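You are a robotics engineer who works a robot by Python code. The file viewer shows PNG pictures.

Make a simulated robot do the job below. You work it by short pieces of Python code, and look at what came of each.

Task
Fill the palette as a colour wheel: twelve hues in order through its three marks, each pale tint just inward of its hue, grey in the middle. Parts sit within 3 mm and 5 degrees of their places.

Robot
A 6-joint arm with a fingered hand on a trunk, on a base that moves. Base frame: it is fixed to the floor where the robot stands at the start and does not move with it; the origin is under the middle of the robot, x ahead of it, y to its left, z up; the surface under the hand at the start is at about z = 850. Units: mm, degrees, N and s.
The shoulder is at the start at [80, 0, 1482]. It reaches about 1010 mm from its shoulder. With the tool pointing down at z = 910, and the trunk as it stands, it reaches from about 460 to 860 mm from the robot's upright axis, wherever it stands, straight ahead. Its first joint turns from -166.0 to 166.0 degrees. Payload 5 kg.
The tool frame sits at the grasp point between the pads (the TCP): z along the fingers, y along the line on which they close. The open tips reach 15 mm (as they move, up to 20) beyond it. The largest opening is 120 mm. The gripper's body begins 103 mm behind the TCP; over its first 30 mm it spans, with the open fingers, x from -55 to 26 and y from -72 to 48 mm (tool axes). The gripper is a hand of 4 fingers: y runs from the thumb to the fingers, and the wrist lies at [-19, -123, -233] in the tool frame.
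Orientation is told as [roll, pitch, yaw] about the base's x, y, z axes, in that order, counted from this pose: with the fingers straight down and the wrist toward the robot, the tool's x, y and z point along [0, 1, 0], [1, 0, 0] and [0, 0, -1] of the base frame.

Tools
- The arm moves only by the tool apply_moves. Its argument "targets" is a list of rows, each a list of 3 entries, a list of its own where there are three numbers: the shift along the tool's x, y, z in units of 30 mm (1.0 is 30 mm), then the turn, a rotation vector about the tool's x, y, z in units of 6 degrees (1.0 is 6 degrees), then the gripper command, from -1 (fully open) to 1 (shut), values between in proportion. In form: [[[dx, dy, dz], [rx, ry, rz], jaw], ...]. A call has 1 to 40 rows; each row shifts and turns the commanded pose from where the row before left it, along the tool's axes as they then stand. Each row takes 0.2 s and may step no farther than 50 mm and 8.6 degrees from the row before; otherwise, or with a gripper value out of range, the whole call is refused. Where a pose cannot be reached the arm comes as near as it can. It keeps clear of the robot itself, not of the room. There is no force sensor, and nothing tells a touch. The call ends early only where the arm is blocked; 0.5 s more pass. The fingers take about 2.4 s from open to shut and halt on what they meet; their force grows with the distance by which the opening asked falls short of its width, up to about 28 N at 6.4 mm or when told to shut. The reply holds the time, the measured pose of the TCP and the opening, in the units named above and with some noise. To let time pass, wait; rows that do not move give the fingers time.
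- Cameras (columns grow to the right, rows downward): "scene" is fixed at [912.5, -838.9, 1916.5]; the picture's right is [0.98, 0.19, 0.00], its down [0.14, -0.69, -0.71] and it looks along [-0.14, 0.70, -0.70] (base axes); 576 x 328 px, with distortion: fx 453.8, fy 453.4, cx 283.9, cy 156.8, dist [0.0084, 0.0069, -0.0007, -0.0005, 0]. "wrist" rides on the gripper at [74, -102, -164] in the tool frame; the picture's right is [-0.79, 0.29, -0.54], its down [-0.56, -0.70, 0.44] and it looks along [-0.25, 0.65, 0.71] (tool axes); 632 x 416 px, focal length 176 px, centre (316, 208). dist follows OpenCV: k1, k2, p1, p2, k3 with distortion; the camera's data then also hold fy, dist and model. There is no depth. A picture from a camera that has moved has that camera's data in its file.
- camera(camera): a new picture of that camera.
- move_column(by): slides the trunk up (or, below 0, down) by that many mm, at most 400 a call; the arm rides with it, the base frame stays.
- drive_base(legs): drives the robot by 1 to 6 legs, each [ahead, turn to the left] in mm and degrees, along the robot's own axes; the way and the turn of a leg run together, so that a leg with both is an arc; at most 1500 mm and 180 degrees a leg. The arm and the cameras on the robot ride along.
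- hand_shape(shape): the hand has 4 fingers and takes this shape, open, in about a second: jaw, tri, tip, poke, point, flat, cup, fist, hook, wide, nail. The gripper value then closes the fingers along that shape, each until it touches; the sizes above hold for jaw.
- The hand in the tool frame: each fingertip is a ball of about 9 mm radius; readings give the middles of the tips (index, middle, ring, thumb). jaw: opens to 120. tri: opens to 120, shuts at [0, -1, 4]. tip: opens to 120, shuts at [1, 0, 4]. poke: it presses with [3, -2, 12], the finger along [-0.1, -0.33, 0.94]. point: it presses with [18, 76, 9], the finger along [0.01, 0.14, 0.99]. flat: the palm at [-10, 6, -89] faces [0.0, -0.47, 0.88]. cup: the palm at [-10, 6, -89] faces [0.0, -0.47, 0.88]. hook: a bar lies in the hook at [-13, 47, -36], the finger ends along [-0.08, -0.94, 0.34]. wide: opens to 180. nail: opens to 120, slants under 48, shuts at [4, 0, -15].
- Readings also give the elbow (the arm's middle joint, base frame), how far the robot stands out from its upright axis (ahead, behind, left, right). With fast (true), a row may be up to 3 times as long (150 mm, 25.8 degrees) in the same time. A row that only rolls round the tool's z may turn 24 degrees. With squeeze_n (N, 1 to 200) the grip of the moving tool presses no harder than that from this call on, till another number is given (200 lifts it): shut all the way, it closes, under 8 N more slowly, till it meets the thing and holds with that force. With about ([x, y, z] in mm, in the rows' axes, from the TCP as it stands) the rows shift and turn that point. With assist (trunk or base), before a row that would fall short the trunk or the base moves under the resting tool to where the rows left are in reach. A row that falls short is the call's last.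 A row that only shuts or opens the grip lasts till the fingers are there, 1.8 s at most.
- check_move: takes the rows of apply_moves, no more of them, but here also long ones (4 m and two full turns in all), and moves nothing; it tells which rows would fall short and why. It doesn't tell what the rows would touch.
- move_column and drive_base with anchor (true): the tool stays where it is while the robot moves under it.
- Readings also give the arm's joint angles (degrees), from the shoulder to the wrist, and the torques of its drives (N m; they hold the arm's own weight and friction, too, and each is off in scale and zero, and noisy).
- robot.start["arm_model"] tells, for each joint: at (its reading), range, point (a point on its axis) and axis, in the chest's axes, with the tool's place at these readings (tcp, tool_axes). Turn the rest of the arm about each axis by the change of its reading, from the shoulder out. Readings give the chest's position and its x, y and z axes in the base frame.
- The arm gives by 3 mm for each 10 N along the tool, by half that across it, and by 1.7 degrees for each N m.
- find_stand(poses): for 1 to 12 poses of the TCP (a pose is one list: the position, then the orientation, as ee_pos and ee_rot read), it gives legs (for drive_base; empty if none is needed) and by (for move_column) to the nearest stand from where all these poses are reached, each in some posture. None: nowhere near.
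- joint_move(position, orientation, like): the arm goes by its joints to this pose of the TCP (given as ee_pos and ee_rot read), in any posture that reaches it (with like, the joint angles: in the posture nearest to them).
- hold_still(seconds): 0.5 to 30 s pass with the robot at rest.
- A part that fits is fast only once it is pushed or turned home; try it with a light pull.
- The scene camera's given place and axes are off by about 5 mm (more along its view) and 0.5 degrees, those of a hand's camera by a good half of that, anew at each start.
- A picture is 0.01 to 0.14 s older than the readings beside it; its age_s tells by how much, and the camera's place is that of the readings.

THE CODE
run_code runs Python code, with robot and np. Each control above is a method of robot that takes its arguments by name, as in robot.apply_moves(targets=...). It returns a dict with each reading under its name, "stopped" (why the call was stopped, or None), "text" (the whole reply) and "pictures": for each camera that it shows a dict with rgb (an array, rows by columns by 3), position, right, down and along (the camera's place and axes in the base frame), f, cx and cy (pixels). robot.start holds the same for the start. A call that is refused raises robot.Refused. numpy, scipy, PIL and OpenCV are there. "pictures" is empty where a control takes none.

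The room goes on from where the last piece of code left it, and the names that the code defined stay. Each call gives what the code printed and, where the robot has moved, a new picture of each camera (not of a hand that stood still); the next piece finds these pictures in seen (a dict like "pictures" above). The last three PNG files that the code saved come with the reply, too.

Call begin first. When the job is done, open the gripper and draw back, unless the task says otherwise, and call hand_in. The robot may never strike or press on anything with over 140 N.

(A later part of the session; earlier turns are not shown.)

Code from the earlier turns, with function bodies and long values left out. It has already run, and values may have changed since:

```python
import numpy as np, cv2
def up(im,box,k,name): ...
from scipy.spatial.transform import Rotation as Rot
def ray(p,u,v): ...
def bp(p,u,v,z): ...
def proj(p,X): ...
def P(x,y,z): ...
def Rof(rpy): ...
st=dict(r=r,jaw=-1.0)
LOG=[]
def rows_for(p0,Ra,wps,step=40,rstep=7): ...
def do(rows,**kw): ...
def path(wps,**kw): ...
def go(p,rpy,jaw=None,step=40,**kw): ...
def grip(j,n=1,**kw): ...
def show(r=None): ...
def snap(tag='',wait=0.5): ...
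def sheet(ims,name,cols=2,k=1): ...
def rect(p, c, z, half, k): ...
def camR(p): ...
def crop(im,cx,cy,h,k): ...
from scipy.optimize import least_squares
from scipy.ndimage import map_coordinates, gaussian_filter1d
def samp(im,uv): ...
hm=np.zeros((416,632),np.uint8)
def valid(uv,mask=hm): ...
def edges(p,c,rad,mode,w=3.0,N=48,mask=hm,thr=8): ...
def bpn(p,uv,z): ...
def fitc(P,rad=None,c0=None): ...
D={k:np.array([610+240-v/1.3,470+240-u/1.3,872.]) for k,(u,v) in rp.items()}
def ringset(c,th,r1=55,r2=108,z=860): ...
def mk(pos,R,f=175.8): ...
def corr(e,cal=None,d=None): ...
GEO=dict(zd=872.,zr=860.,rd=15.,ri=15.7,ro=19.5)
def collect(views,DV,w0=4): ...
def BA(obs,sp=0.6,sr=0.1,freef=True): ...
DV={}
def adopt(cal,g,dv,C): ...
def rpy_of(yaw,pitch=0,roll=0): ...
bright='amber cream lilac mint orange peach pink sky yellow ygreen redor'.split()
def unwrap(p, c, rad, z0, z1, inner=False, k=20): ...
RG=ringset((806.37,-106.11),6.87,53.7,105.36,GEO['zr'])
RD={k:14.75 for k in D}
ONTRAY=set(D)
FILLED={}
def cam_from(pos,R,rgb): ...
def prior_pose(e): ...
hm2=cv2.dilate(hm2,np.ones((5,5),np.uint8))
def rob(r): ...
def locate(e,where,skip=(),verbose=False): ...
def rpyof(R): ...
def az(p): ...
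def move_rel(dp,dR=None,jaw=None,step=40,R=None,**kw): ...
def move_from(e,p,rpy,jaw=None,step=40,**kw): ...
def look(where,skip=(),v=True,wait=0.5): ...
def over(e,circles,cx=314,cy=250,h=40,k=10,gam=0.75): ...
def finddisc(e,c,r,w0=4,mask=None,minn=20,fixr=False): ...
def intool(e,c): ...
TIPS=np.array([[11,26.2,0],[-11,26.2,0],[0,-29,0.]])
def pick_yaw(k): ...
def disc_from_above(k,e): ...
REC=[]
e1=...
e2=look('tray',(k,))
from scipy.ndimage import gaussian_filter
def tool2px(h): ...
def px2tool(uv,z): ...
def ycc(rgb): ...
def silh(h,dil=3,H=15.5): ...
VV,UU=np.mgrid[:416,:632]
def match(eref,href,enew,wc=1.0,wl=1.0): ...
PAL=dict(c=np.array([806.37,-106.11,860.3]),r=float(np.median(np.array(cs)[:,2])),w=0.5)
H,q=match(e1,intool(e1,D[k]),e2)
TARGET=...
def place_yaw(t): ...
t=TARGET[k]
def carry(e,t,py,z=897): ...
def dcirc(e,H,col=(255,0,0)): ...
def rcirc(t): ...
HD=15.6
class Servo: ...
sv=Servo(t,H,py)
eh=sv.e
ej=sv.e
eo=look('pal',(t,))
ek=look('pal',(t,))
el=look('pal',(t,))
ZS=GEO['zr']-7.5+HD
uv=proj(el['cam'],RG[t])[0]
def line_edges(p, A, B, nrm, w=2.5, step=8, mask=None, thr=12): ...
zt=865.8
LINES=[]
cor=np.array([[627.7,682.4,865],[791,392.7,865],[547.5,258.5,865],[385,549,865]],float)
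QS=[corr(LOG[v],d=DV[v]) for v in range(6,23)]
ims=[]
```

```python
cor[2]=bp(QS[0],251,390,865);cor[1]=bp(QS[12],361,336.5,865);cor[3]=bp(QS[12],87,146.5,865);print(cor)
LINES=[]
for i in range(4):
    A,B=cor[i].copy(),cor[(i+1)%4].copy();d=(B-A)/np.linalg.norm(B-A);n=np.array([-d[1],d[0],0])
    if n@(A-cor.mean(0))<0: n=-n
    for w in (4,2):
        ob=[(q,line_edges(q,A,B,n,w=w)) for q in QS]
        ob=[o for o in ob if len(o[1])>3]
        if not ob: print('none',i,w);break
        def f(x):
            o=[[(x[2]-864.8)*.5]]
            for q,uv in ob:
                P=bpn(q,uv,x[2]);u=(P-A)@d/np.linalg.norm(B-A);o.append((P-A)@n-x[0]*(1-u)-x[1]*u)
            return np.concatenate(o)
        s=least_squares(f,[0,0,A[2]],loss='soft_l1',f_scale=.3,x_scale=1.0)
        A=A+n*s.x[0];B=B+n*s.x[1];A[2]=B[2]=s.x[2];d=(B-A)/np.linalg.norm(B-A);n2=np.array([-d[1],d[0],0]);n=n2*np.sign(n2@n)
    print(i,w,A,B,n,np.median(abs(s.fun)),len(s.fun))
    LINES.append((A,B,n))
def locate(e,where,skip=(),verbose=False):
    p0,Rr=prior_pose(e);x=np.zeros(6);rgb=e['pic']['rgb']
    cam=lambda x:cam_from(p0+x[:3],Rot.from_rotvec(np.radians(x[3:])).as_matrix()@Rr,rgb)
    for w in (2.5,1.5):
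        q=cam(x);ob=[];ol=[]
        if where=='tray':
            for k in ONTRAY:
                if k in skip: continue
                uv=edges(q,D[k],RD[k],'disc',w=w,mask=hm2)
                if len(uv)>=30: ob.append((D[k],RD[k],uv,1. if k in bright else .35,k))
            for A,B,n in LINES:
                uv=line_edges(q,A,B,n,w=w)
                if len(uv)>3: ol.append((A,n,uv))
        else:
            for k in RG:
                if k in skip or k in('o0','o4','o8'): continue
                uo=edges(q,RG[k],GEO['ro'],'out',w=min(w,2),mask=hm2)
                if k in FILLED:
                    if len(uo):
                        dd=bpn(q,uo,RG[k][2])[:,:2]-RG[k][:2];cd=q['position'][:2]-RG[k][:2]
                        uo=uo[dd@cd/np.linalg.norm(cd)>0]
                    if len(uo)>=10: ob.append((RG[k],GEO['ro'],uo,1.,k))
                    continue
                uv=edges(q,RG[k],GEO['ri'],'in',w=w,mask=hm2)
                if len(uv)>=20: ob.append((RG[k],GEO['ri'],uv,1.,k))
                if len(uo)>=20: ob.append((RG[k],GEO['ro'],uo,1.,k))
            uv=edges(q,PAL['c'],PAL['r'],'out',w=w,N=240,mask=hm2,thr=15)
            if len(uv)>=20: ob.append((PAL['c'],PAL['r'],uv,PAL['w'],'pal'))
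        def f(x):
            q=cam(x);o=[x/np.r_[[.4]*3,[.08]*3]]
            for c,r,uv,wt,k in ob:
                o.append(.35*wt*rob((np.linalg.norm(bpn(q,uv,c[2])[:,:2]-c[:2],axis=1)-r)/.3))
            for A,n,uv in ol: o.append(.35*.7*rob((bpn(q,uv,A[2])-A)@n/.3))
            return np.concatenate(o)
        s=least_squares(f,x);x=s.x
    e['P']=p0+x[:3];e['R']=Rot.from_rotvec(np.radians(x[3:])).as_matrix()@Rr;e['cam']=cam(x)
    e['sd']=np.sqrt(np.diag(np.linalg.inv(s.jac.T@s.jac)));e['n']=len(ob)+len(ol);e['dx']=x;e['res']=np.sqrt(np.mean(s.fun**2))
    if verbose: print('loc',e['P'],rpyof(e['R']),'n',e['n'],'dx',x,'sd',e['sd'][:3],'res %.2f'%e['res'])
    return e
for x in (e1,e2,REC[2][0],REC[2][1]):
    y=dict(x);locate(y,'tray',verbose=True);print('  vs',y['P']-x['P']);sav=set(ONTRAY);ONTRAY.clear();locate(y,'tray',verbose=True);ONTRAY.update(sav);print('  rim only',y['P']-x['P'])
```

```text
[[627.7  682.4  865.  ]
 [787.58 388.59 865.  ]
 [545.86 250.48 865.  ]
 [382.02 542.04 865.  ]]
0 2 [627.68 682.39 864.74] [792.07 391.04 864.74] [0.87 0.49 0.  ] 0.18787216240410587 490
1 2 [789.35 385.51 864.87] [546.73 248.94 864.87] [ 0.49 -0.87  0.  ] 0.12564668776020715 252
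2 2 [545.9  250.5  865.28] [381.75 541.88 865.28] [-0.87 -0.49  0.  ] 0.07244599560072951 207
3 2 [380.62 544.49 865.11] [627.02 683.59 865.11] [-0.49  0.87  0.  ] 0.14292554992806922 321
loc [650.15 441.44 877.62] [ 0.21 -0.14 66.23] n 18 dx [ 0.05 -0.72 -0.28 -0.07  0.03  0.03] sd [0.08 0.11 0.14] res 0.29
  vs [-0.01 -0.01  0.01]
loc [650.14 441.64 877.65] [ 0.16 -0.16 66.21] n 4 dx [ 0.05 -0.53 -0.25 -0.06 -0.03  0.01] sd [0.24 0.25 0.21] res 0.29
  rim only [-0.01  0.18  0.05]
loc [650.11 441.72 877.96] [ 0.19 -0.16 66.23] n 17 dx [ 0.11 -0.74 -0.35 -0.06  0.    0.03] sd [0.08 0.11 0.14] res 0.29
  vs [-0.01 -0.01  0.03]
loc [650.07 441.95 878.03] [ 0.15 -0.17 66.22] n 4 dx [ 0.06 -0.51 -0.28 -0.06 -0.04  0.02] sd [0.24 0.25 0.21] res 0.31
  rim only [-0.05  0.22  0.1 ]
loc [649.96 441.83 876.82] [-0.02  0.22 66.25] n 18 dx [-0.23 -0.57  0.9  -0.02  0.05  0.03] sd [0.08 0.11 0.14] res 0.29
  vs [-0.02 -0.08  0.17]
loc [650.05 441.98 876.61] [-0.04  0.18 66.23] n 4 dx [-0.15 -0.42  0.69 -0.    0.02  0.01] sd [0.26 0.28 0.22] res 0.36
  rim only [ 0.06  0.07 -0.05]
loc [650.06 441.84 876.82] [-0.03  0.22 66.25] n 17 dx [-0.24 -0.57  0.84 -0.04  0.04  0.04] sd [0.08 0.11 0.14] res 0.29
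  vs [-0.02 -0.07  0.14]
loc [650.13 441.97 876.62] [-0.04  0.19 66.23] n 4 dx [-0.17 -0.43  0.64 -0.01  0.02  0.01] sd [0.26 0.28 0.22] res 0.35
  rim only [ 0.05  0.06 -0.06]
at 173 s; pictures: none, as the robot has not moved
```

```python
class Halt(Exception): pass
def colour_at(q,c):
    a=np.linspace(0,2*np.pi,12,endpoint=False);uv=proj(q,np.c_[c[0]+5*np.cos(a),c[1]+5*np.sin(a),c[2]+0*a])
    return np.median(samp(q['rgb'],uv[None])[0],0)
COL={j:np.median([colour_at(q,D[j]) for q in QS if valid(proj(q,D[j]),hm2).all()],0) for j in ONTRAY}
COL['sky']=colour_at(el['cam'],[*RG['i8'][:2],ZS])
def coldist(a,b): return float(np.linalg.norm(a/a.sum()-b/b.sum()))
def pick_yaw(k):
    c=D[k];best=None
    for y in np.arange(az(c)-25,az(c)+40,1.):
        cl=7
        for t in (c+TIPS@Rof([0,0,y]).T):
            for j in ONTRAY:
                if j!=k: cl=min(cl,np.linalg.norm(t[:2]-D[j][:2])-14.7-9.5)
            for A,B,n in LINES: cl=min(cl,(A-t)@n-1)
        sc=cl-0.05*abs(y-az(c)-5)
        if best is None or sc>best[0]: best=(sc,y,cl)
    return best[1],best[2]
def run_rows(rows):
    for i in range(0,len(rows),40):
        r=do(rows[i:i+40])
        if r['stopped']: raise Halt('stopped')
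J=dict()
def pick(k,zg=877.3):
    yaw,cl=pick_yaw(k);Rg=Rof([0,0,yaw]);tp=D[k]-Rg@np.array([0,0.3,0])
    r=st['r'];P=np.array(r['ee_pos']);y0=r['ee_rot'][2];wps=[]
    if P[1]<200:
        wps=[([P[0],P[1],975],[0,0,y0],0.4,30),([690,170,985],[0,0,(y0+yaw)/2*0.6+7],0.4,45),([tp[0],tp[1],965],[0,0,yaw],0.4,45)]
    else: wps=[([P[0],P[1],max(P[2],920)],[0,0,y0],0.4,15),([tp[0],tp[1],925],[0,0,yaw],0.4,40)]
    wps+=[([tp[0],tp[1],912],[0,0,yaw],0.4,20)]
    run_rows(rows_for(P,Rof(r['ee_rot']),wps))
    e=look('tray',(k,),v=False);J.clear();J.update(k=k,hover=e)
    c,rr,n=finddisc(e,D[k],RD[k],mask=hm);cd=coldist(colour_at(e['cam'],D[k]),COL[k])
    print(k,'yaw %.0f clear %.1f'%(yaw,cl),'seen at',None if c is None else (c-D[k])[:2],'r %.1f n %d col %.3f'%(rr,n,cd),'dx',e['dx'][:3])
    if c is None or np.linalg.norm(c-D[k])>2.0 or cd>0.09 or abs(rr-RD[k])>1.5: raise Halt('disc not where expected')
    move_from(e,[tp[0],tp[1],894],[0,0,yaw],step=9);e=look('tray',(k,),v=False)
    move_from(e,[tp[0],tp[1],zg],[0,0,yaw],step=6);e1=look('tray',(k,),v=False);h1=intool(e1,D[k])
    for it in range(2):
        if np.linalg.norm(h1[:2]-[0,.3])>1.3 or abs(e1['P'][2]-zg)>0.9:
            move_from(e1,[tp[0],tp[1],zg],[0,0,yaw],step=3);e1=look('tray',(k,),v=False);h1=intool(e1,D[k])
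    cd=coldist(colour_at(e1['cam'],D[k]),COL[k]);J.update(e1=e1,h1=h1)
    c,rr,n=finddisc(e1,D[k],RD[k],w0=2.5)
    if cd>0.1: raise Halt('disc not between tips')
    grip(1.0,2,squeeze_n=10);e2=look('tray',(k,),v=False)
    H,q=match(e1,h1,e2);Hc,qc=match(e1,h1,e2,1,0)
    print('  before',h1,'direct',None if c is None else intool(e1,c)[:2],'held',H,'q%.2f'%q,'chroma',Hc[:2],'q%.2f'%qc,'open',e2['opening'],'tilt',rpyof(e2['R'])[:2])
    H[2]=intool(e2,D[k])[2]*.5+h1[2]*.5
    J.update(e2=e2,H=H)
    if not 19<e2['opening']<27: raise Halt('odd opening')
    ONTRAY.discard(k)
def bring():
    k=J['k'];t=TARGET[k];py,cl=place_yaw(t);H=J['H']
    carry(J['e2'],t,py,897);sv=Servo(t,H,py);d=sv.see();J.update(sv=sv,t=t,arr=sv.e)
    Hc,qc=match(J['e2'],H,sv.e,1,0)
    print('  ring',t,'yaw %.0f clear %.1f'%(py,cl),'arrive',d,'dx',sv.e['dx'][:3],'n',sv.e['n'],'res %.2f'%sv.e['res'],'in-hand shift',(Hc-H)[:2],'q%.2f'%qc,'open',sv.e['opening'])
    if np.abs(sv.e['dx'][:3]).max()>1.8 or sv.e['n']<4: raise Halt('palette not as expected')
    if not 19<sv.e['opening']<27 or (k!='grey' and np.linalg.norm(Hc-H)>1.6): raise Halt('disc moved in hand')
    sv.to([0,0,7],step=4,level=True);a=sv.see()
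    sv.to([0,0,4]);b=sv.see()
    sv.to([0,0,1.8]);c=sv.see();J['eh']=sv.e
    print('  hover',a,b,c,rpyof(sv.e['R'])[:2])
def insert(off=(0,0)):
    sv=J['sv'];H=J['H'];k=J['k']
    sv.to([*off,-2.6],step=1.5);d=sv.see(False);J['ei']=sv.e
    Hc,qc=match(J['eh'],H,sv.e,1,0) if k!='grey' else topshift(J['eh'],H,sv.e)
    sh=np.linalg.norm(Hc-H)
    print('  in',d,'shift',(Hc-H)[:2],'q%.2f'%qc,'tilt',rpyof(sv.e['R'])[:2])
    return d[2]<-1.6 and sh<0.75
def topshift(eref,href,enew):
    A=ycc(eref['pic']['rgb'])[...,0];B=ycc(enew['pic']['rgb'])[...,0]
    m=silh(href,2,H=0)&~((VV>251.5)&(UU>301))&(UU<322)
    fa=[gaussian_filter(A,.8,order=o) for o in ((0,1),(1,0))];fb=[gaussian_filter(B,.8,order=o)[215:285,280:350] for o in ((0,1),(1,0))]
    a=np.concatenate([f[m] for f in fa]);v=VV[m]-215;u=UU[m]-280
    def f(x):
        b=np.concatenate([map_coordinates(g,[v+x[1],u+x[0]],order=3,mode='nearest') for g in fb]);return b*np.linalg.norm(a)/np.linalg.norm(b)-a
    s=least_squares(f,[.01,.01],loss='soft_l1',f_scale=1.)
    return px2tool(tool2px(href)[0]+s.x,href[2]),np.linalg.norm(s.fun)/np.linalg.norm(a)
def release(off=(0,0)):
    sv=J['sv'];t=J['t'];k=J['k']
    sv.to([*off,-3.8],step=1.5);d=sv.see(False);J['ej']=sv.e
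    grip(0.4,2);eo=look('pal',(t,),v=False);J['eo']=eo
    move_rel([0,0,30],step=8);ek=look('pal',(t,),v=False)
    move_rel(ek['R']@np.array([-45,35,-8]),step=30);el=look('pal',(t,),v=False);J.update(ek=ek,el=el)
    c0=np.array([*RG[t][:2],ZS]);o=[finddisc(x,c0,14.5,w0=3,mask=m) for x,m in ((ek,hm),(el,hm))]
    print('  let go at',d,'seated',[None if c is None else (np.round(c-c0,1)[:2].tolist(),round(float(r_),1)) for c,r_,n in o])
    FILLED[t]=dict(k=k)
    return all(c is not None and np.linalg.norm(c-c0)<1.8 for c,r_,n in o)
ZS=876.3
def strip(k=5,h=32):
    t=J.get('t');H=J.get('H');ims=[]
    for n in ('e1','e2','eh','ei','eo','el'):
        if n not in J: continue
        x=J[n]
        if n=='e1': ims.append(over(x,[dcirc(x,J['h1'])],k=k,h=h))
        elif n=='e2': ims.append(over(x,[dcirc(x,H)],k=k,h=h))
        elif n in('eh','ei'): ims.append(over(x,[dcirc(x,H)]+rcirc(t),k=k,h=h))
        else:
            uv=proj(x['cam'],RG[t])[0] if n=='el' else (314,250)
            ims.append(over(x,[([*RG[t][:2],ZS],14.7,(255,0,0))]+rcirc(t)[1:],int(uv[0]),int(uv[1]),k=k,h=h))
    return ims
def job(ks):
    ims=[]
    try:
        for k in ks:
            pick(k);bring()
            if not insert(): raise Halt('did not go in')
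            ok=release();ims+=strip()
            if not ok: J.update(done=1);raise Halt('seat doubtful')
    except Halt as x:
        print('HALT',x)
        if 'done' not in J: ims+=strip() or [over(J['hover'],[(D[J['k']],14.7,(255,0,0))],k=5,h=32)]
    sheet(ims,'a.png',6)
job(['cream'])
```

```text
cream yaw 33 clear 7.0 seen at [ 0.04 -0.03] r 15.0 n 33 col 0.012 dx [-0.06 -0.03  0.07]
  before [0.01 0.2  1.6 ] direct [0.63 0.75] held [0.87 2.61 1.6 ] q0.24 chroma [1.04 1.77] q0.32 open 24.4 tilt [-0.13  0.01]
  ring i4 yaw 4 clear 8.0 arrive [5.61 2.57 9.92] dx [0.13 0.39 0.72] n 21 res 0.24 in-hand shift [0.53 0.08] q0.44 open 21.6
  hover [-0.42  0.19  7.59] [-0.87 -1.06  3.85] [-0.02  0.07  1.63] [-0.04  0.32]
  in [ 0.14 -0.18 -0.46] shift [-0.23  0.45] q0.11 tilt [-0.04  0.26]
HALT did not go in
at 197 s; pictures: scene, wrist, a.png
```

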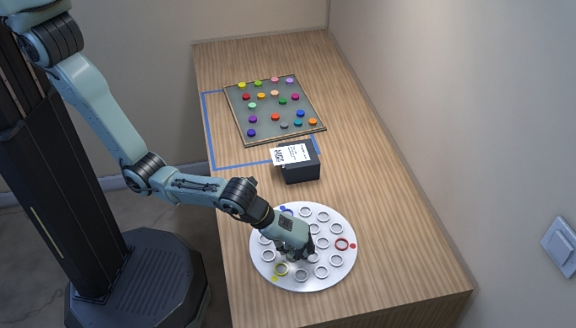

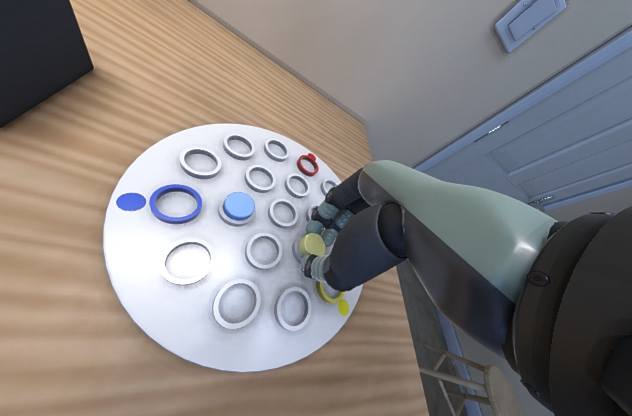

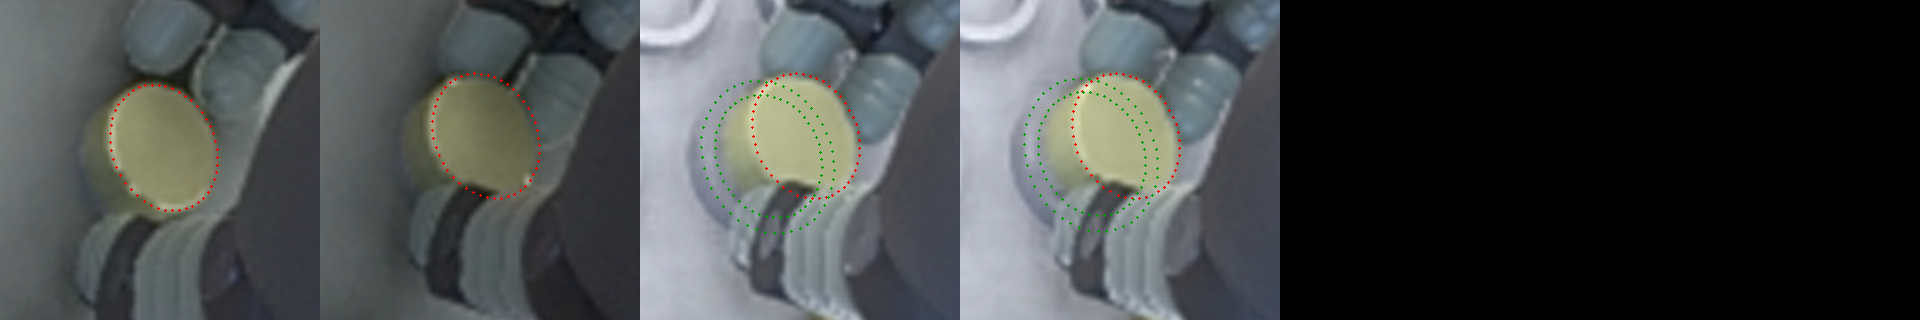

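```python
sv=J['sv'];sv.to([0,0,2]);print(sv.see());J['eh2']=sv.e;H=J['H'];t=J['t']
sheet([over(J['e1'],[dcirc(J['e1'],J['h1'])],k=12,h=26)]+[over(J[n],[dcirc(J[n],H)]+(rcirc(t) if n!='e2' else []),k=12,h=26) for n in ('e2','arr','eh','ei','eh2')],'a.png',3)
print(J['e1']['tips'],J['e2']['tips'],J['eh']['tips'])
```

```text
[ 0.07 -0.05  1.59]
[[ 10.8  26.5   4.7]
 [-10.9  27.    4.4]
 [-33.9  -8.1 -65.6]
 [  0.1 -28.3   4. ]] [[ 11.   21.3   4.1]
 [-11.6  17.8   4.3]
 [-33.   -6.8 -74.6]
 [  0.3 -21.    2.8]] [[ 11.1  21.6   4.7]
 [-11.6  17.8   4.3]
 [-32.8  -5.5 -78.3]
 [  0.5 -20.3   2.2]]
at 198 s; pictures: scene, wrist, a.png
```

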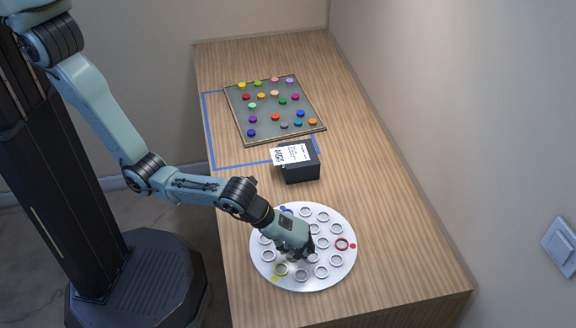

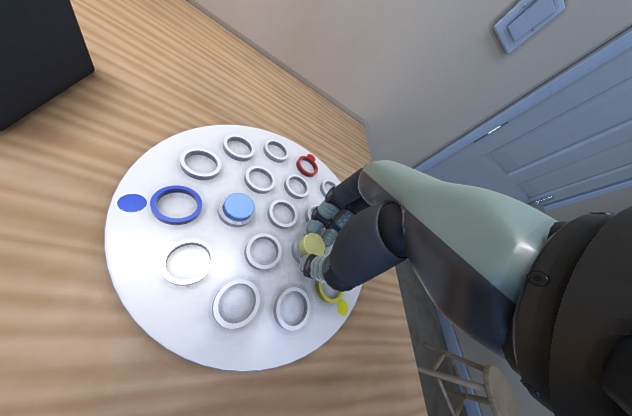

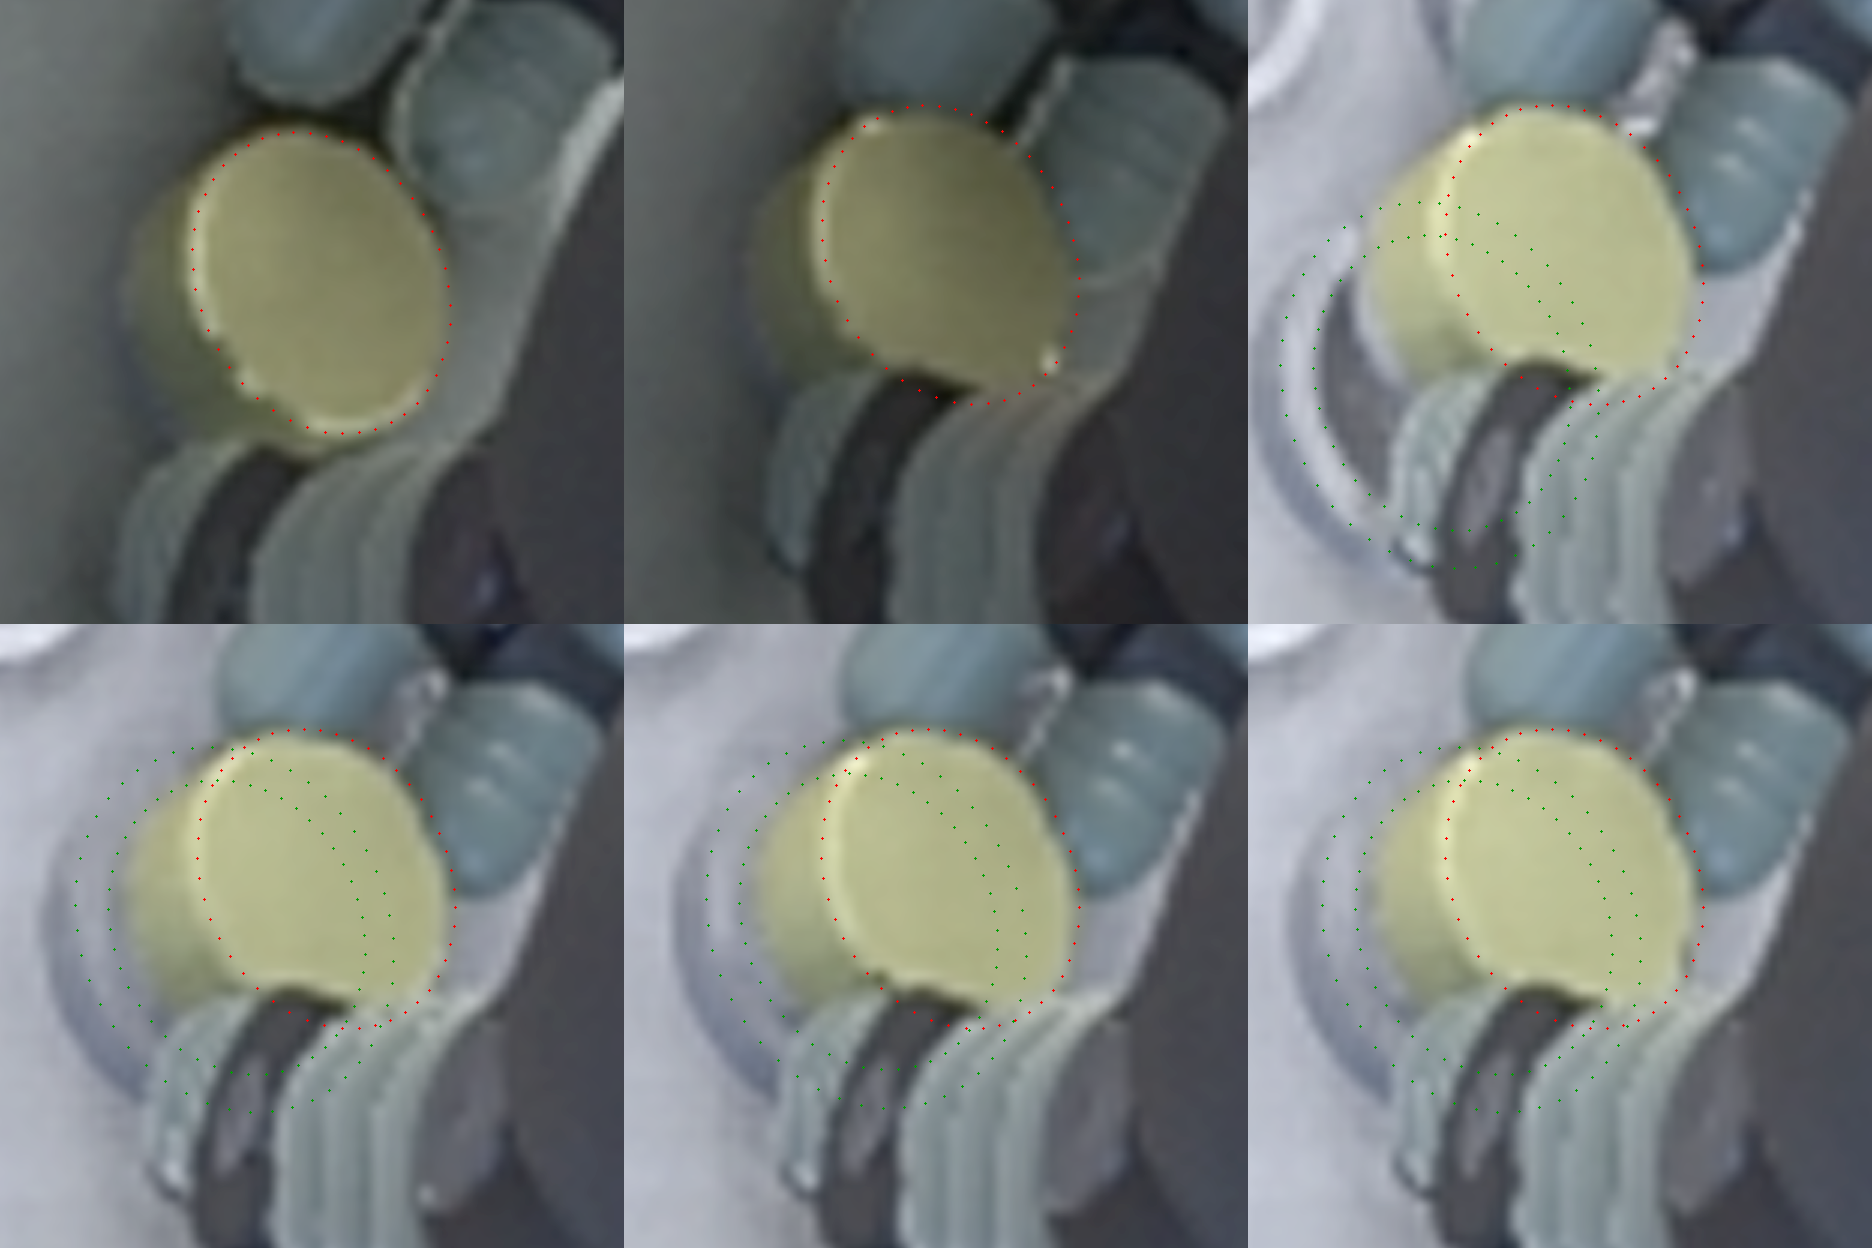

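```python
for n in ('e2','arr','eh','eh2'): print(n,match(J['e1'],J['h1'],J[n],1,0))
def setH(H):
    sv=J['sv'];d=sv.e['R']@(H-sv.H);sv.offs=[o+d for o in sv.offs];sv.H=np.array(H);J['H']=np.array(H)
Hn=np.mean([match(J['e1'],J['h1'],J[n],1,0)[0] for n in ('eh','eh2')],0);setH(Hn)
sv.to([0,0,3]);print(sv.see());J['eh']=sv.e
def tries(offs):
    sv=J['sv']
    for i,off in enumerate(offs):
        if insert(off): J['off']=off;return True
        sv.to([*off,2.0]);sv.see();J['eh']=sv.e
    return False
ok=tries([(0,0)]);print(ok)
if ok: print(release(J['off']))
sheet(strip(8,32),'a.png',3)
```

```text
e2 (array([1.04, 1.77, 1.6 ]), np.float32(0.31734708))
arr (array([1.71, 1.89, 1.6 ]), np.float32(0.4443125))
eh (array([1.31, 1.76, 1.6 ]), np.float32(0.41382742))
eh2 (array([1.55, 2.14, 1.6 ]), np.float32(0.41769233))
[ 0.64 -0.36  2.51]
  in [ 0.64 -0.04 -1.58] shift [-0.1  -0.34] q0.12 tilt [-0.1   0.26]
False
at 202 s; pictures: scene, wrist, a.png
```

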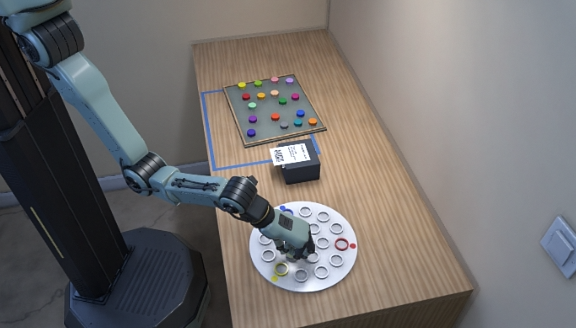

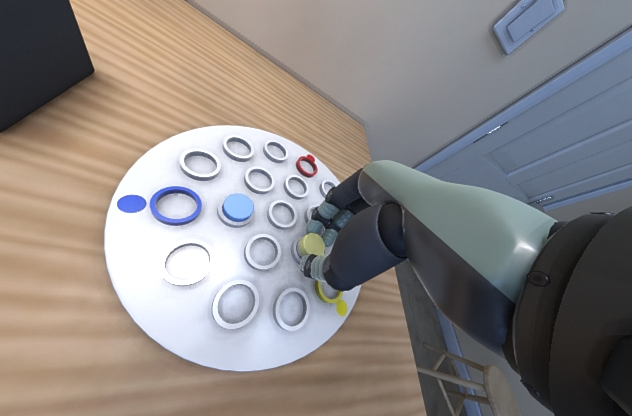

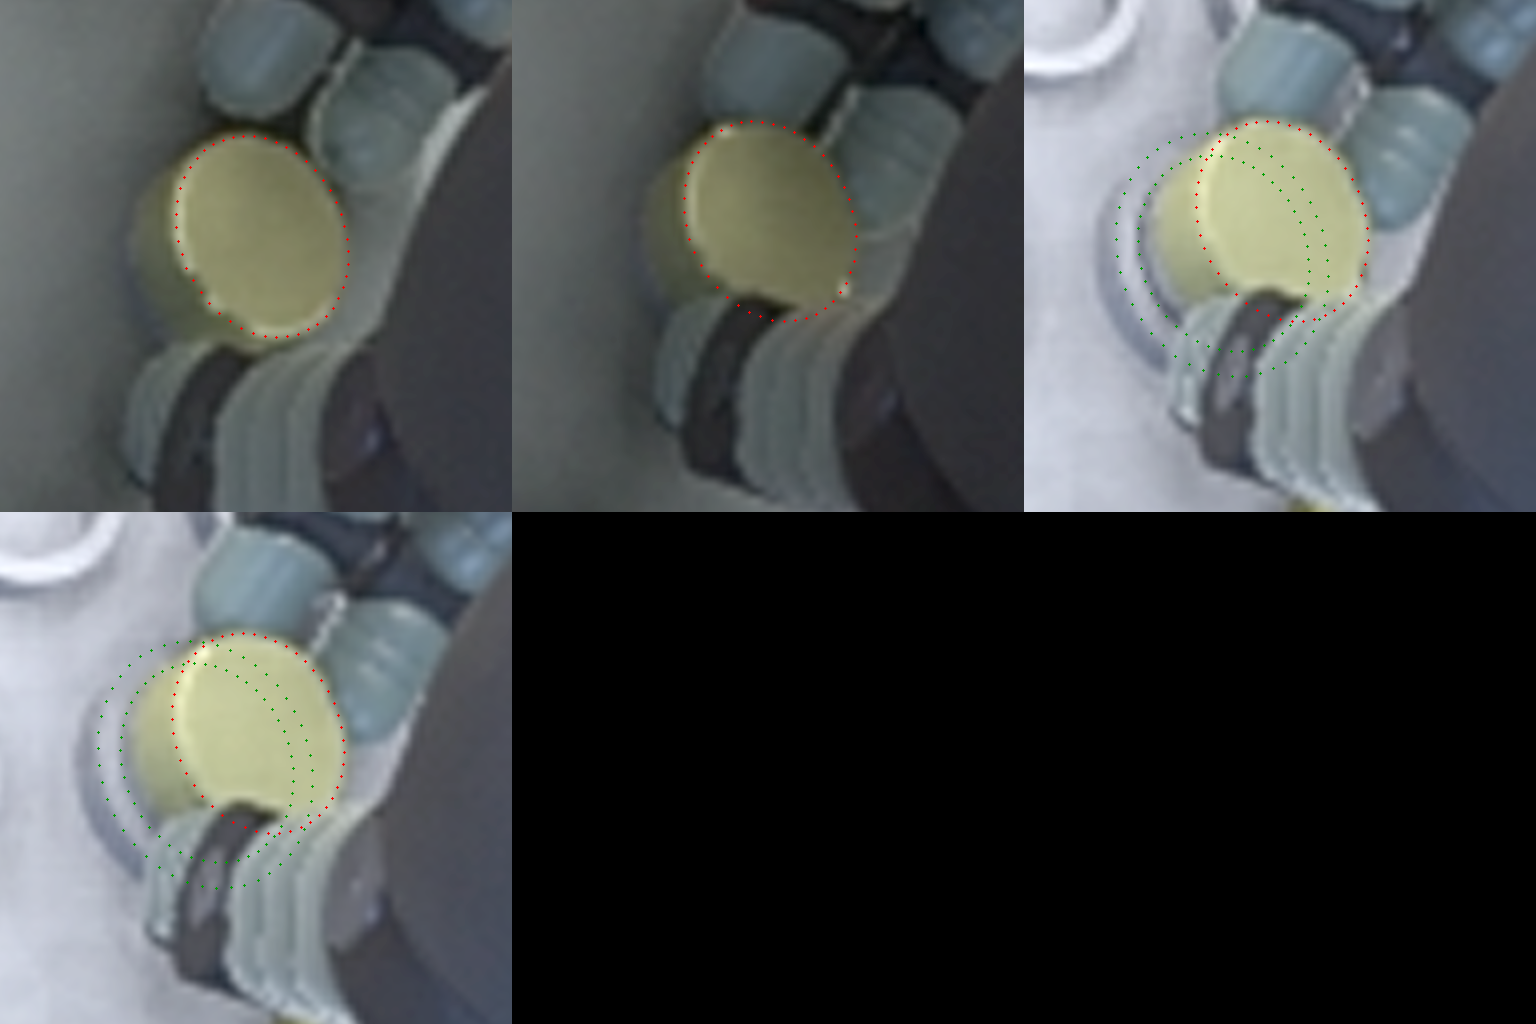

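```python
def insert(off=(0,0)):
    sv=J['sv'];H=J['H'];k=J['k']
    sv.to([*off,-3.4],step=1.5);d=sv.see(False);J['ei']=sv.e
    Hc,qc=match(J['eh'],H,sv.e,1,0) if k!='grey' else topshift(J['eh'],H,sv.e)
    sh=np.linalg.norm(Hc-H)
    print('  try',off,'in',d,'shift',(Hc-H)[:2],'q%.2f'%qc,'tilt',rpyof(sv.e['R'])[:2])
    return d[2]<-2.1 and sh<1.1
def release(off=(0,0)):
    sv=J['sv'];t=J['t'];k=J['k']
    grip(0.4,2);eo=look('pal',(t,),v=False);J['eo']=eo
    move_rel([0,0,30],step=8);ek=look('pal',(t,),v=False)
    move_rel(ek['R']@np.array([-45,35,-8]),step=30);el=look('pal',(t,),v=False);J.update(ek=ek,el=el)
    c0=np.array([*RG[t][:2],ZS]);o=[finddisc(x,c0,14.5,w0=3,mask=m) for x,m in ((ek,hm),(el,hm))]
    print('  seated',[None if c is None else (np.round(c-c0,1)[:2].tolist(),round(float(r_),1)) for c,r_,n in o])
    FILLED[t]=dict(k=k)
    return all(c is not None and np.linalg.norm(c-c0)<1.8 for c,r_,n in o)
ok=tries([(-0.3,0)]);print(ok)
if ok: print(release(J['off']))
sheet(strip(8,32),'a.png',3)
```

```text
try (-0.3, 0) in [ 0.3  -0.28 -2.08] shift [-0.09  0.36] q0.10 tilt [-0.01  0.24]
False
at 204 s; pictures: scene, wrist, a.png
```

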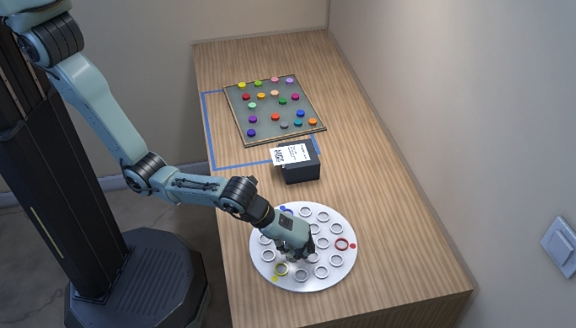

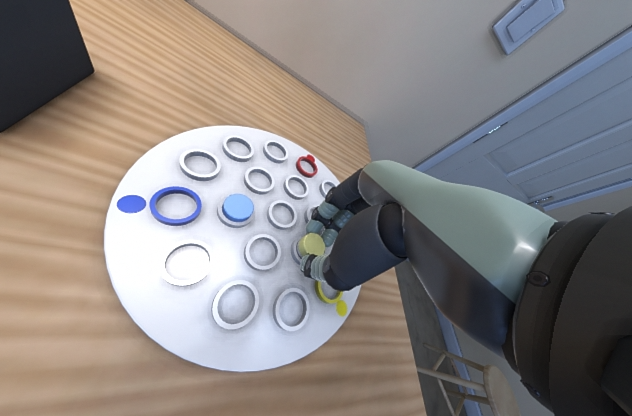

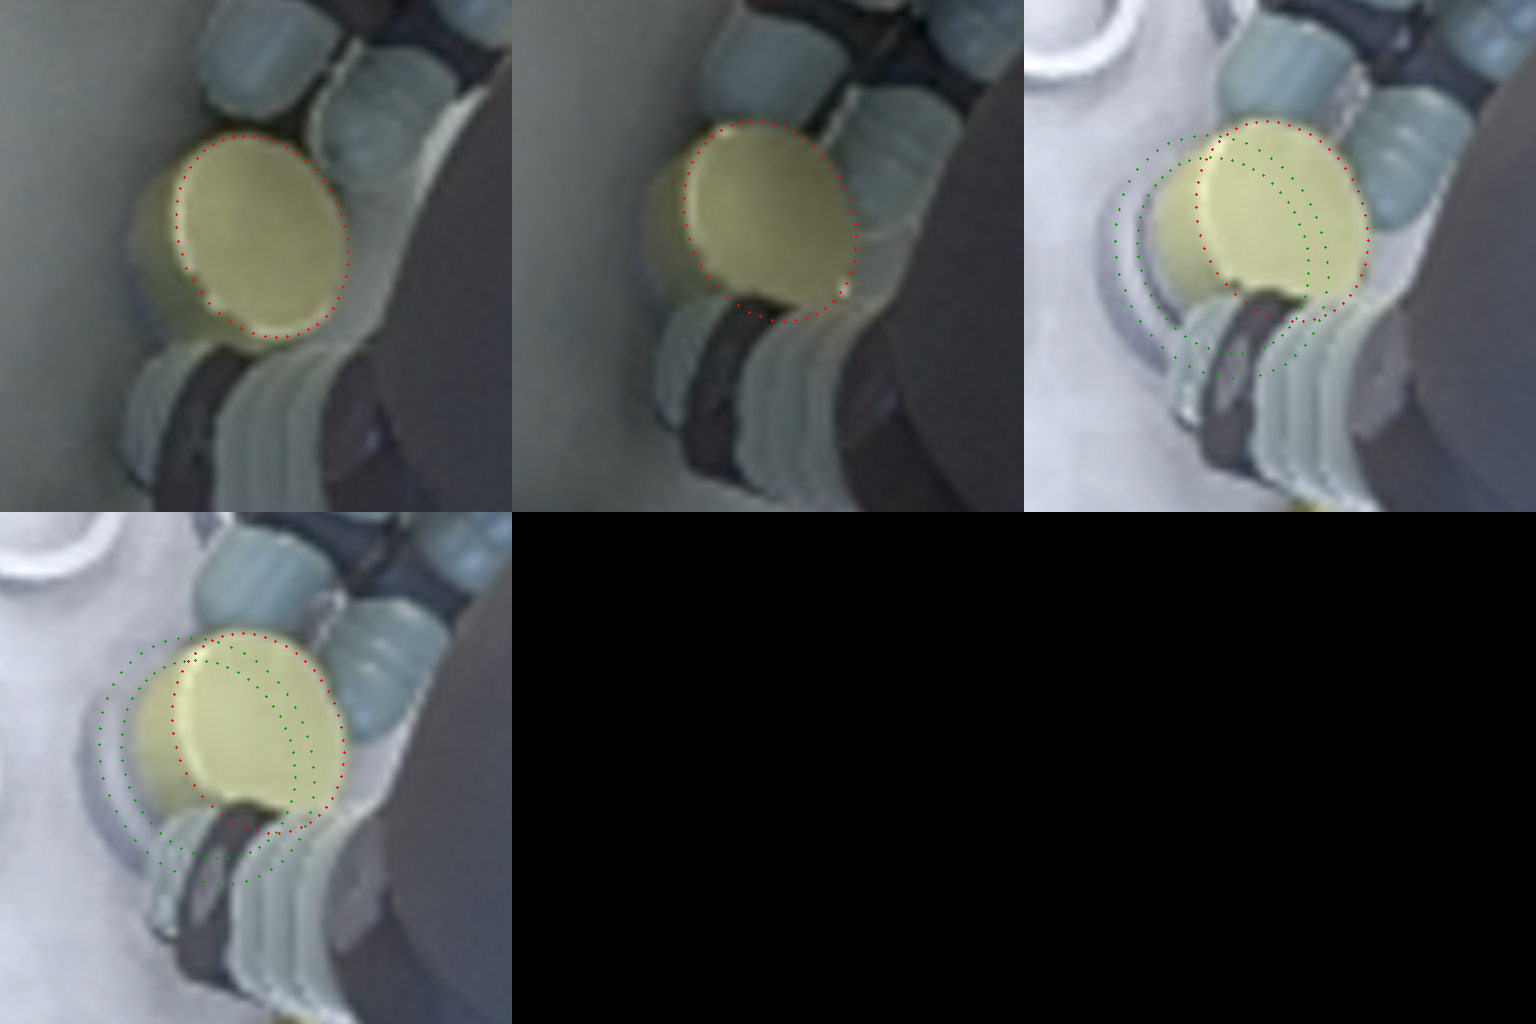

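```python
print(np.array(sv.offs)-np.mean(sv.offs,0))
ok=False
for off in [(-1.0,0),(-0.3,0.7),(-0.3,-0.7),(0.5,0.3)]:
    sv.to([*off,3.0]);print('hover',sv.see());J['eh']=sv.e
    insert(off);d=sv.d-RG[sv.t]-[0,0,HD]
    if d[2]<-2.7: ok=True;break
    sv.to([*off,2.0])
print(ok)
sheet(strip(8,32)[2:],'a.png',3)
```

```text
[[ 0.32  0.51  0.38]
 [-0.55 -0.55  0.23]
 [-0.14  0.04  0.13]
 [-0.06 -0.05 -0.17]
 [ 0.53 -0.37 -0.35]
 [-0.37  0.1  -0.05]
 [ 0.27  0.31 -0.16]]
hover [-1.    0.05  2.8 ]
  try (-1.0, 0) in [-1.5  -0.23 -0.69] shift [-0.15  0.16] q0.10 tilt [-0.1  0.3]
hover [-0.74  0.9   3.7 ]
  try (-0.3, 0.7) in [-0.97  1.03 -1.37] shift [0.03 0.37] q0.11 tilt [-0.05  0.19]
hover [-0.7  -0.04  2.91]
  try (-0.3, -0.7) in [-0.85 -0.61 -1.59] shift [-0.12  0.29] q0.10 tilt [-0.07  0.27]
hover [0.52 0.46 3.04]
  try (0.5, 0.3) in [ 0.85 -0.26 -3.38] shift [ 0.04 -0.5 ] q0.16 tilt [0.   0.04]
True
at 218 s; pictures: scene, wrist, a.png
```

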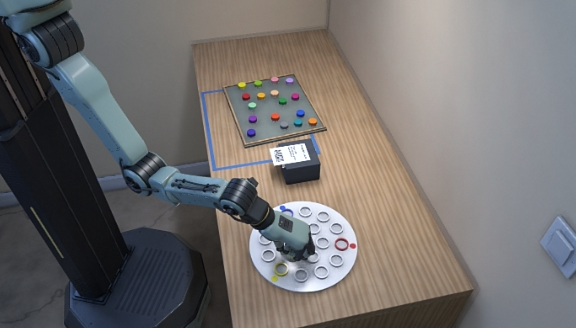

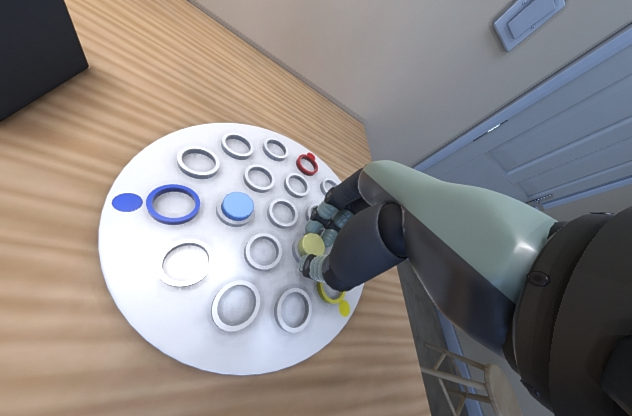

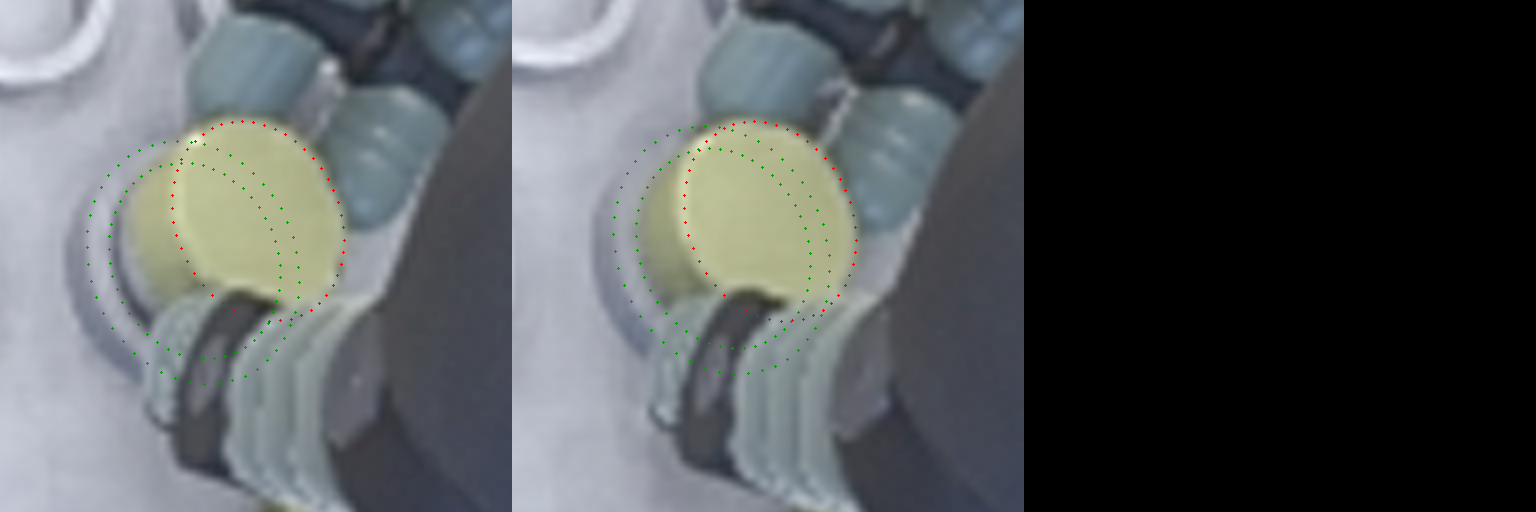

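```python
print(release())
sheet(strip(8,32)[3:],'a.png',3)
```

```text
seated [([0.0, -0.2], 14.7), ([-0.2, 0.2], 14.6)]
True
at 223 s; pictures: scene, wrist, a.png
```

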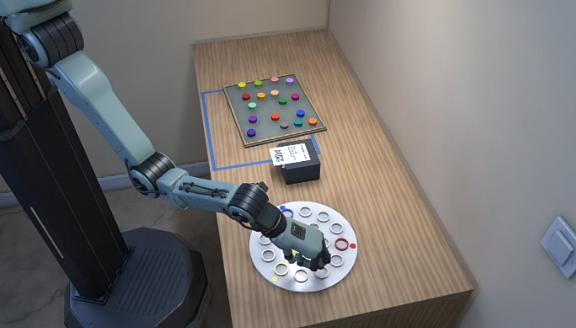

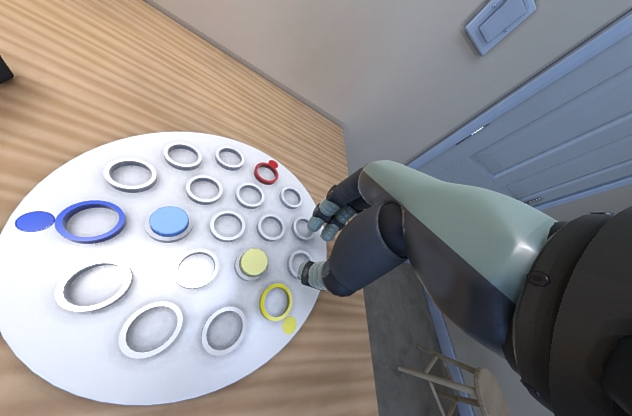

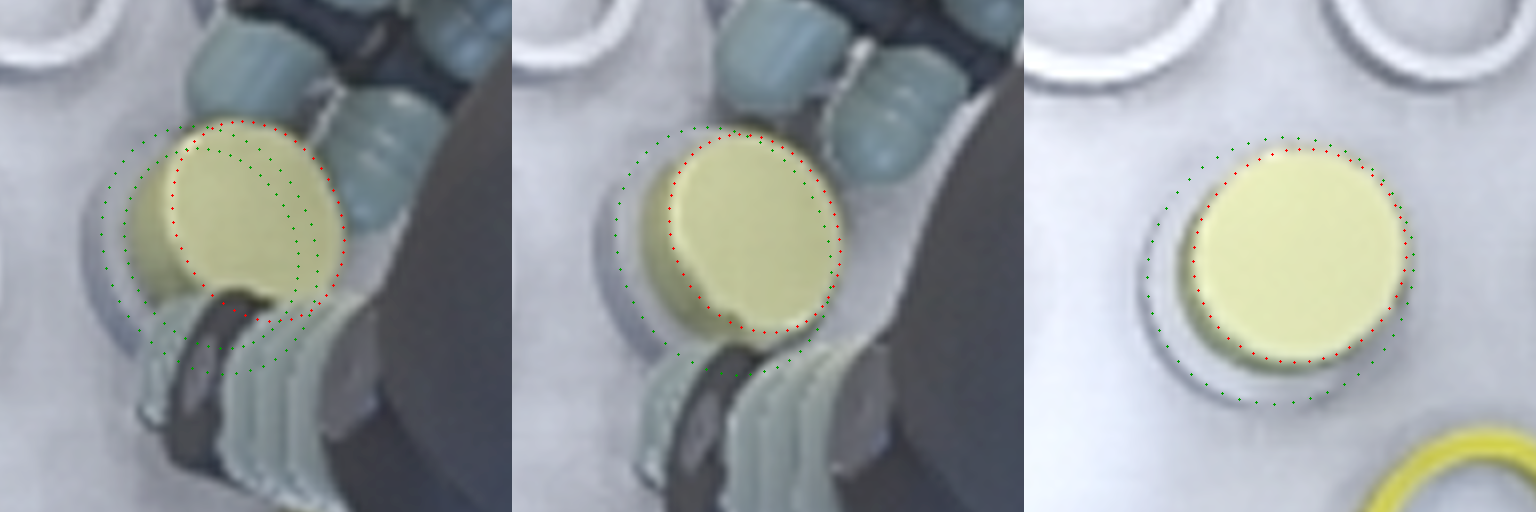

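```python
PIT=-2.4
def rp(y): return [0,PIT,y]
def carry(e,t,py,z=897):
    P=e['P'];y0=rpyof(e['R'])[2];j=st['jaw'];c=RG[t]-Rof(rp(py))@J['H']
    wps=[([P[0],P[1],895],rp(y0),j,9),([P[0],P[1],975],rp(y0),j,25),([690,170,985],rp((y0+py)/2*0.6+7),j,35),([c[0],c[1],975],rp(py),j,35),([c[0],c[1],z+15],rp(py),j,25),([c[0],c[1],z],rp(py),j,8)]
    run_rows(rows_for(e['P'],e['R'],wps,rstep=6))
def _to(s,rel,step=3,level=False,jaw=None):
    d=RG[s.t]+[0,0,HD]+rel-s.est()
    if level:
        move_from(s.e,s.e['P']+d,s.rpy,jaw,step=step);s.offs=[]
    else: move_rel(d,R=s.e['R'],step=step,jaw=jaw)
    s.cum=s.cum+d
Servo.to=_to
Servo.est=lambda s:s.cum+np.mean(s.offs[-6:],0)
def pick(k,zg=876.5):
    yaw,cl=pick_yaw(k);Rg=Rof(rp(yaw));tp=D[k]-Rg@np.array([0,0.3,0])
    r=st['r'];P=np.array(r['ee_pos']);y0=r['ee_rot'][2];wps=[]
    if P[1]<200:
        wps=[([P[0],P[1],975],rp(y0),0.4,30),([690,170,985],rp((y0+yaw)/2*0.6+7),0.4,45),([tp[0],tp[1],965],rp(yaw),0.4,45)]
    else: wps=[([P[0],P[1],max(P[2],920)],rp(y0),0.4,15),([tp[0],tp[1],925],rp(yaw),0.4,40)]
    wps+=[([tp[0],tp[1],912],rp(yaw),0.4,20)]
    run_rows(rows_for(P,Rof(r['ee_rot']),wps))
    e=look('tray',(k,),v=False);J.clear();J.update(k=k,hover=e)
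    c,rr,n=finddisc(e,D[k],RD[k],mask=hm);cd=coldist(colour_at(e['cam'],D[k]),COL[k])
    print(k,'yaw %.0f clear %.1f'%(yaw,cl),'seen at',None if c is None else (c-D[k])[:2],'r %.1f n %d col %.3f'%(rr,n,cd),'dx',e['dx'][:3])
    if c is None or np.linalg.norm(c-D[k])>2.0 or cd>0.09 or abs(rr-RD[k])>1.5: raise Halt('disc not where expected')
    move_from(e,[tp[0],tp[1],894],rp(yaw),step=9);e=look('tray',(k,),v=False)
    move_from(e,[tp[0],tp[1],zg+0.2],rp(yaw),step=6);e1=look('tray',(k,),v=False);h1=intool(e1,D[k])
    for it in range(3):
        if np.linalg.norm(h1[:2]-[0,.3])>1.2 or abs(e1['P'][2]-zg)>0.55:
            move_from(e1,[tp[0],tp[1],zg],rp(yaw),step=3);e1=look('tray',(k,),v=False);h1=intool(e1,D[k])
    cd=coldist(colour_at(e1['cam'],D[k]),COL[k]);J.update(e1=e1,h1=h1)
    if cd>0.1: raise Halt('disc not between tips')
    grip(1.0,2,squeeze_n=9);e2=look('tray',(k,),v=False)
    Hm,q=match(e1,h1,e2);Hc,qc=match(e1,h1,e2,1,0)
    H=(Hm if k=='grey' else Hc).copy()
    print('  before',h1,'mixed',Hm[:2],'q%.2f'%q,'chroma',Hc[:2],'q%.2f'%qc,'open',e2['opening'],'tilt',rpyof(e2['R'])[:2])
    J.update(e2=e2,H=H,H0=H.copy())
    if not 19<e2['opening']<27: raise Halt('odd opening')
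    ONTRAY.discard(k)
def bring():
    k=J['k'];t=TARGET[k];py,cl=place_yaw(t);H=J['H']
    carry(J['e2'],t,py,896);sv=Servo(t,H,py);sv.rpy=[*rpyof(J['e2']['R'])[:2],py]
    sv.rpy=list(rpyof(Rot.from_euler('z',py-rpyof(J['e2']['R'])[2],degrees=True).as_matrix()@J['e2']['R']))
    d=sv.see();J.update(sv=sv,t=t,arr=sv.e)
    Hc,qc=match(J['e2'],H,sv.e,1,0)
    print('  ring',t,'yaw %.0f clear %.1f'%(py,cl),'arrive',d,'dx',sv.e['dx'][:3],'n',sv.e['n'],'res %.2f'%sv.e['res'],'in-hand shift',(Hc-H)[:2],'q%.2f'%qc,'open',sv.e['opening'])
    if np.abs(sv.e['dx'][:3]).max()>1.9 or sv.e['n']<4: raise Halt('palette not as expected')
    if not 19<sv.e['opening']<27 or (k!='grey' and np.linalg.norm(Hc-H)>1.8): raise Halt('disc moved in hand')
    sv.to([0,0,7],step=4,level=True);a=sv.see();ea=sv.e
    sv.to([0,0,4]);b=sv.see()
    if k!='grey':
        Hh=np.mean([match(J['e1'],J['h1'],x,1,0)[0] for x in (ea,sv.e)],0);print('  H at hover',Hh[:2],'at grip',H[:2]);setH((Hh+H)/2)
    sv.to([0,0,2.0]);c=sv.see();J['eh']=sv.e
    print('  hover',a,b,c,rpyof(sv.e['R'])[:2])
def insert(off=(0,0)):
    sv=J['sv'];H=J['H'];k=J['k']
    sv.to([*off,-3.4],step=1.5);d=sv.see(False);J['ei']=sv.e
    Hc,qc=match(J['eh'],H,sv.e,1,0) if k!='grey' else topshift(J['eh'],H,sv.e)
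    sh=np.linalg.norm(Hc-H);dt=sv.e['R'].T@d
    print('  try',np.array(off),'depth %.2f'%d[2],'tool xy',(Rof([0,0,sv.py]).T@d)[:2],'shift',(Hc-H)[:2],'q%.2f'%qc)
    return d[2]<-2.35 and sh<1.1
OFFS=[(0,0),(0,0.7),(0.6,0.2),(-0.6,0.2),(0,-0.7),(0.7,0.9),(-0.7,0.9),(0.8,-0.6),(-0.8,-0.6)]
def tries(offs=OFFS):
    sv=J['sv'];Rz=Rof([0,0,sv.py])
    for i,o in enumerate(offs):
        off=(Rz@np.array([*o,0.]))[:2]
        if i: sv.to([*off,2.0]);sv.see();J['eh']=sv.e
        if insert(off): J['off']=off;return True
        sv.to([*off,2.0])
    return False
def job(ks):
    ims=[]
    try:
        for k in ks:
            pick(k);bring()
            if not tries(OFFS[:5]): raise Halt('did not go in')
            ok=release();ims+=strip()
            if not ok: J.update(done=1);raise Halt('seat doubtful')
    except Halt as x:
        print('HALT',x)
        if 'done' not in J: ims+=strip() or [over(J['hover'],[(D[J['k']],14.7,(255,0,0))],k=5,h=32)]
    sheet(ims,'a.png',6)
job(['mint'])
```

```text
mint yaw 51 clear 7.0 seen at [-0.14 -0.63] r 14.9 n 30 col 0.009 dx [ 0.12  0.21 -0.74]
  before [-0.22  0.51  0.12] mixed [-0.5   1.22] q0.39 chroma [-0.65  0.88] q0.44 open 21.8 tilt [-0.3  -2.14]
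  ring i6 yaw -10 clear 4.5 arrive [ 0.9   0.5  11.76] dx [ 0.33 -0.45  0.27] n 17 res 0.26 in-hand shift [ 0.33 -0.31] q0.59 open 20.8
  H at hover [-0.32  0.66] at grip [-0.65  0.88]
  hover [ 0.44 -0.39  7.09] [ 0.11 -0.58  3.76] [0.03 0.07 2.1 ] [-0.52 -2.24]
  try [0. 0.] depth -3.16 tool xy [-0.29 -0.42] shift [-0.21 -0.01] q0.17
  seated [([-0.1, 0.0], 14.6), ([-0.8, 0.1], 14.3)]
at 250 s; pictures: scene, wrist, a.png
```

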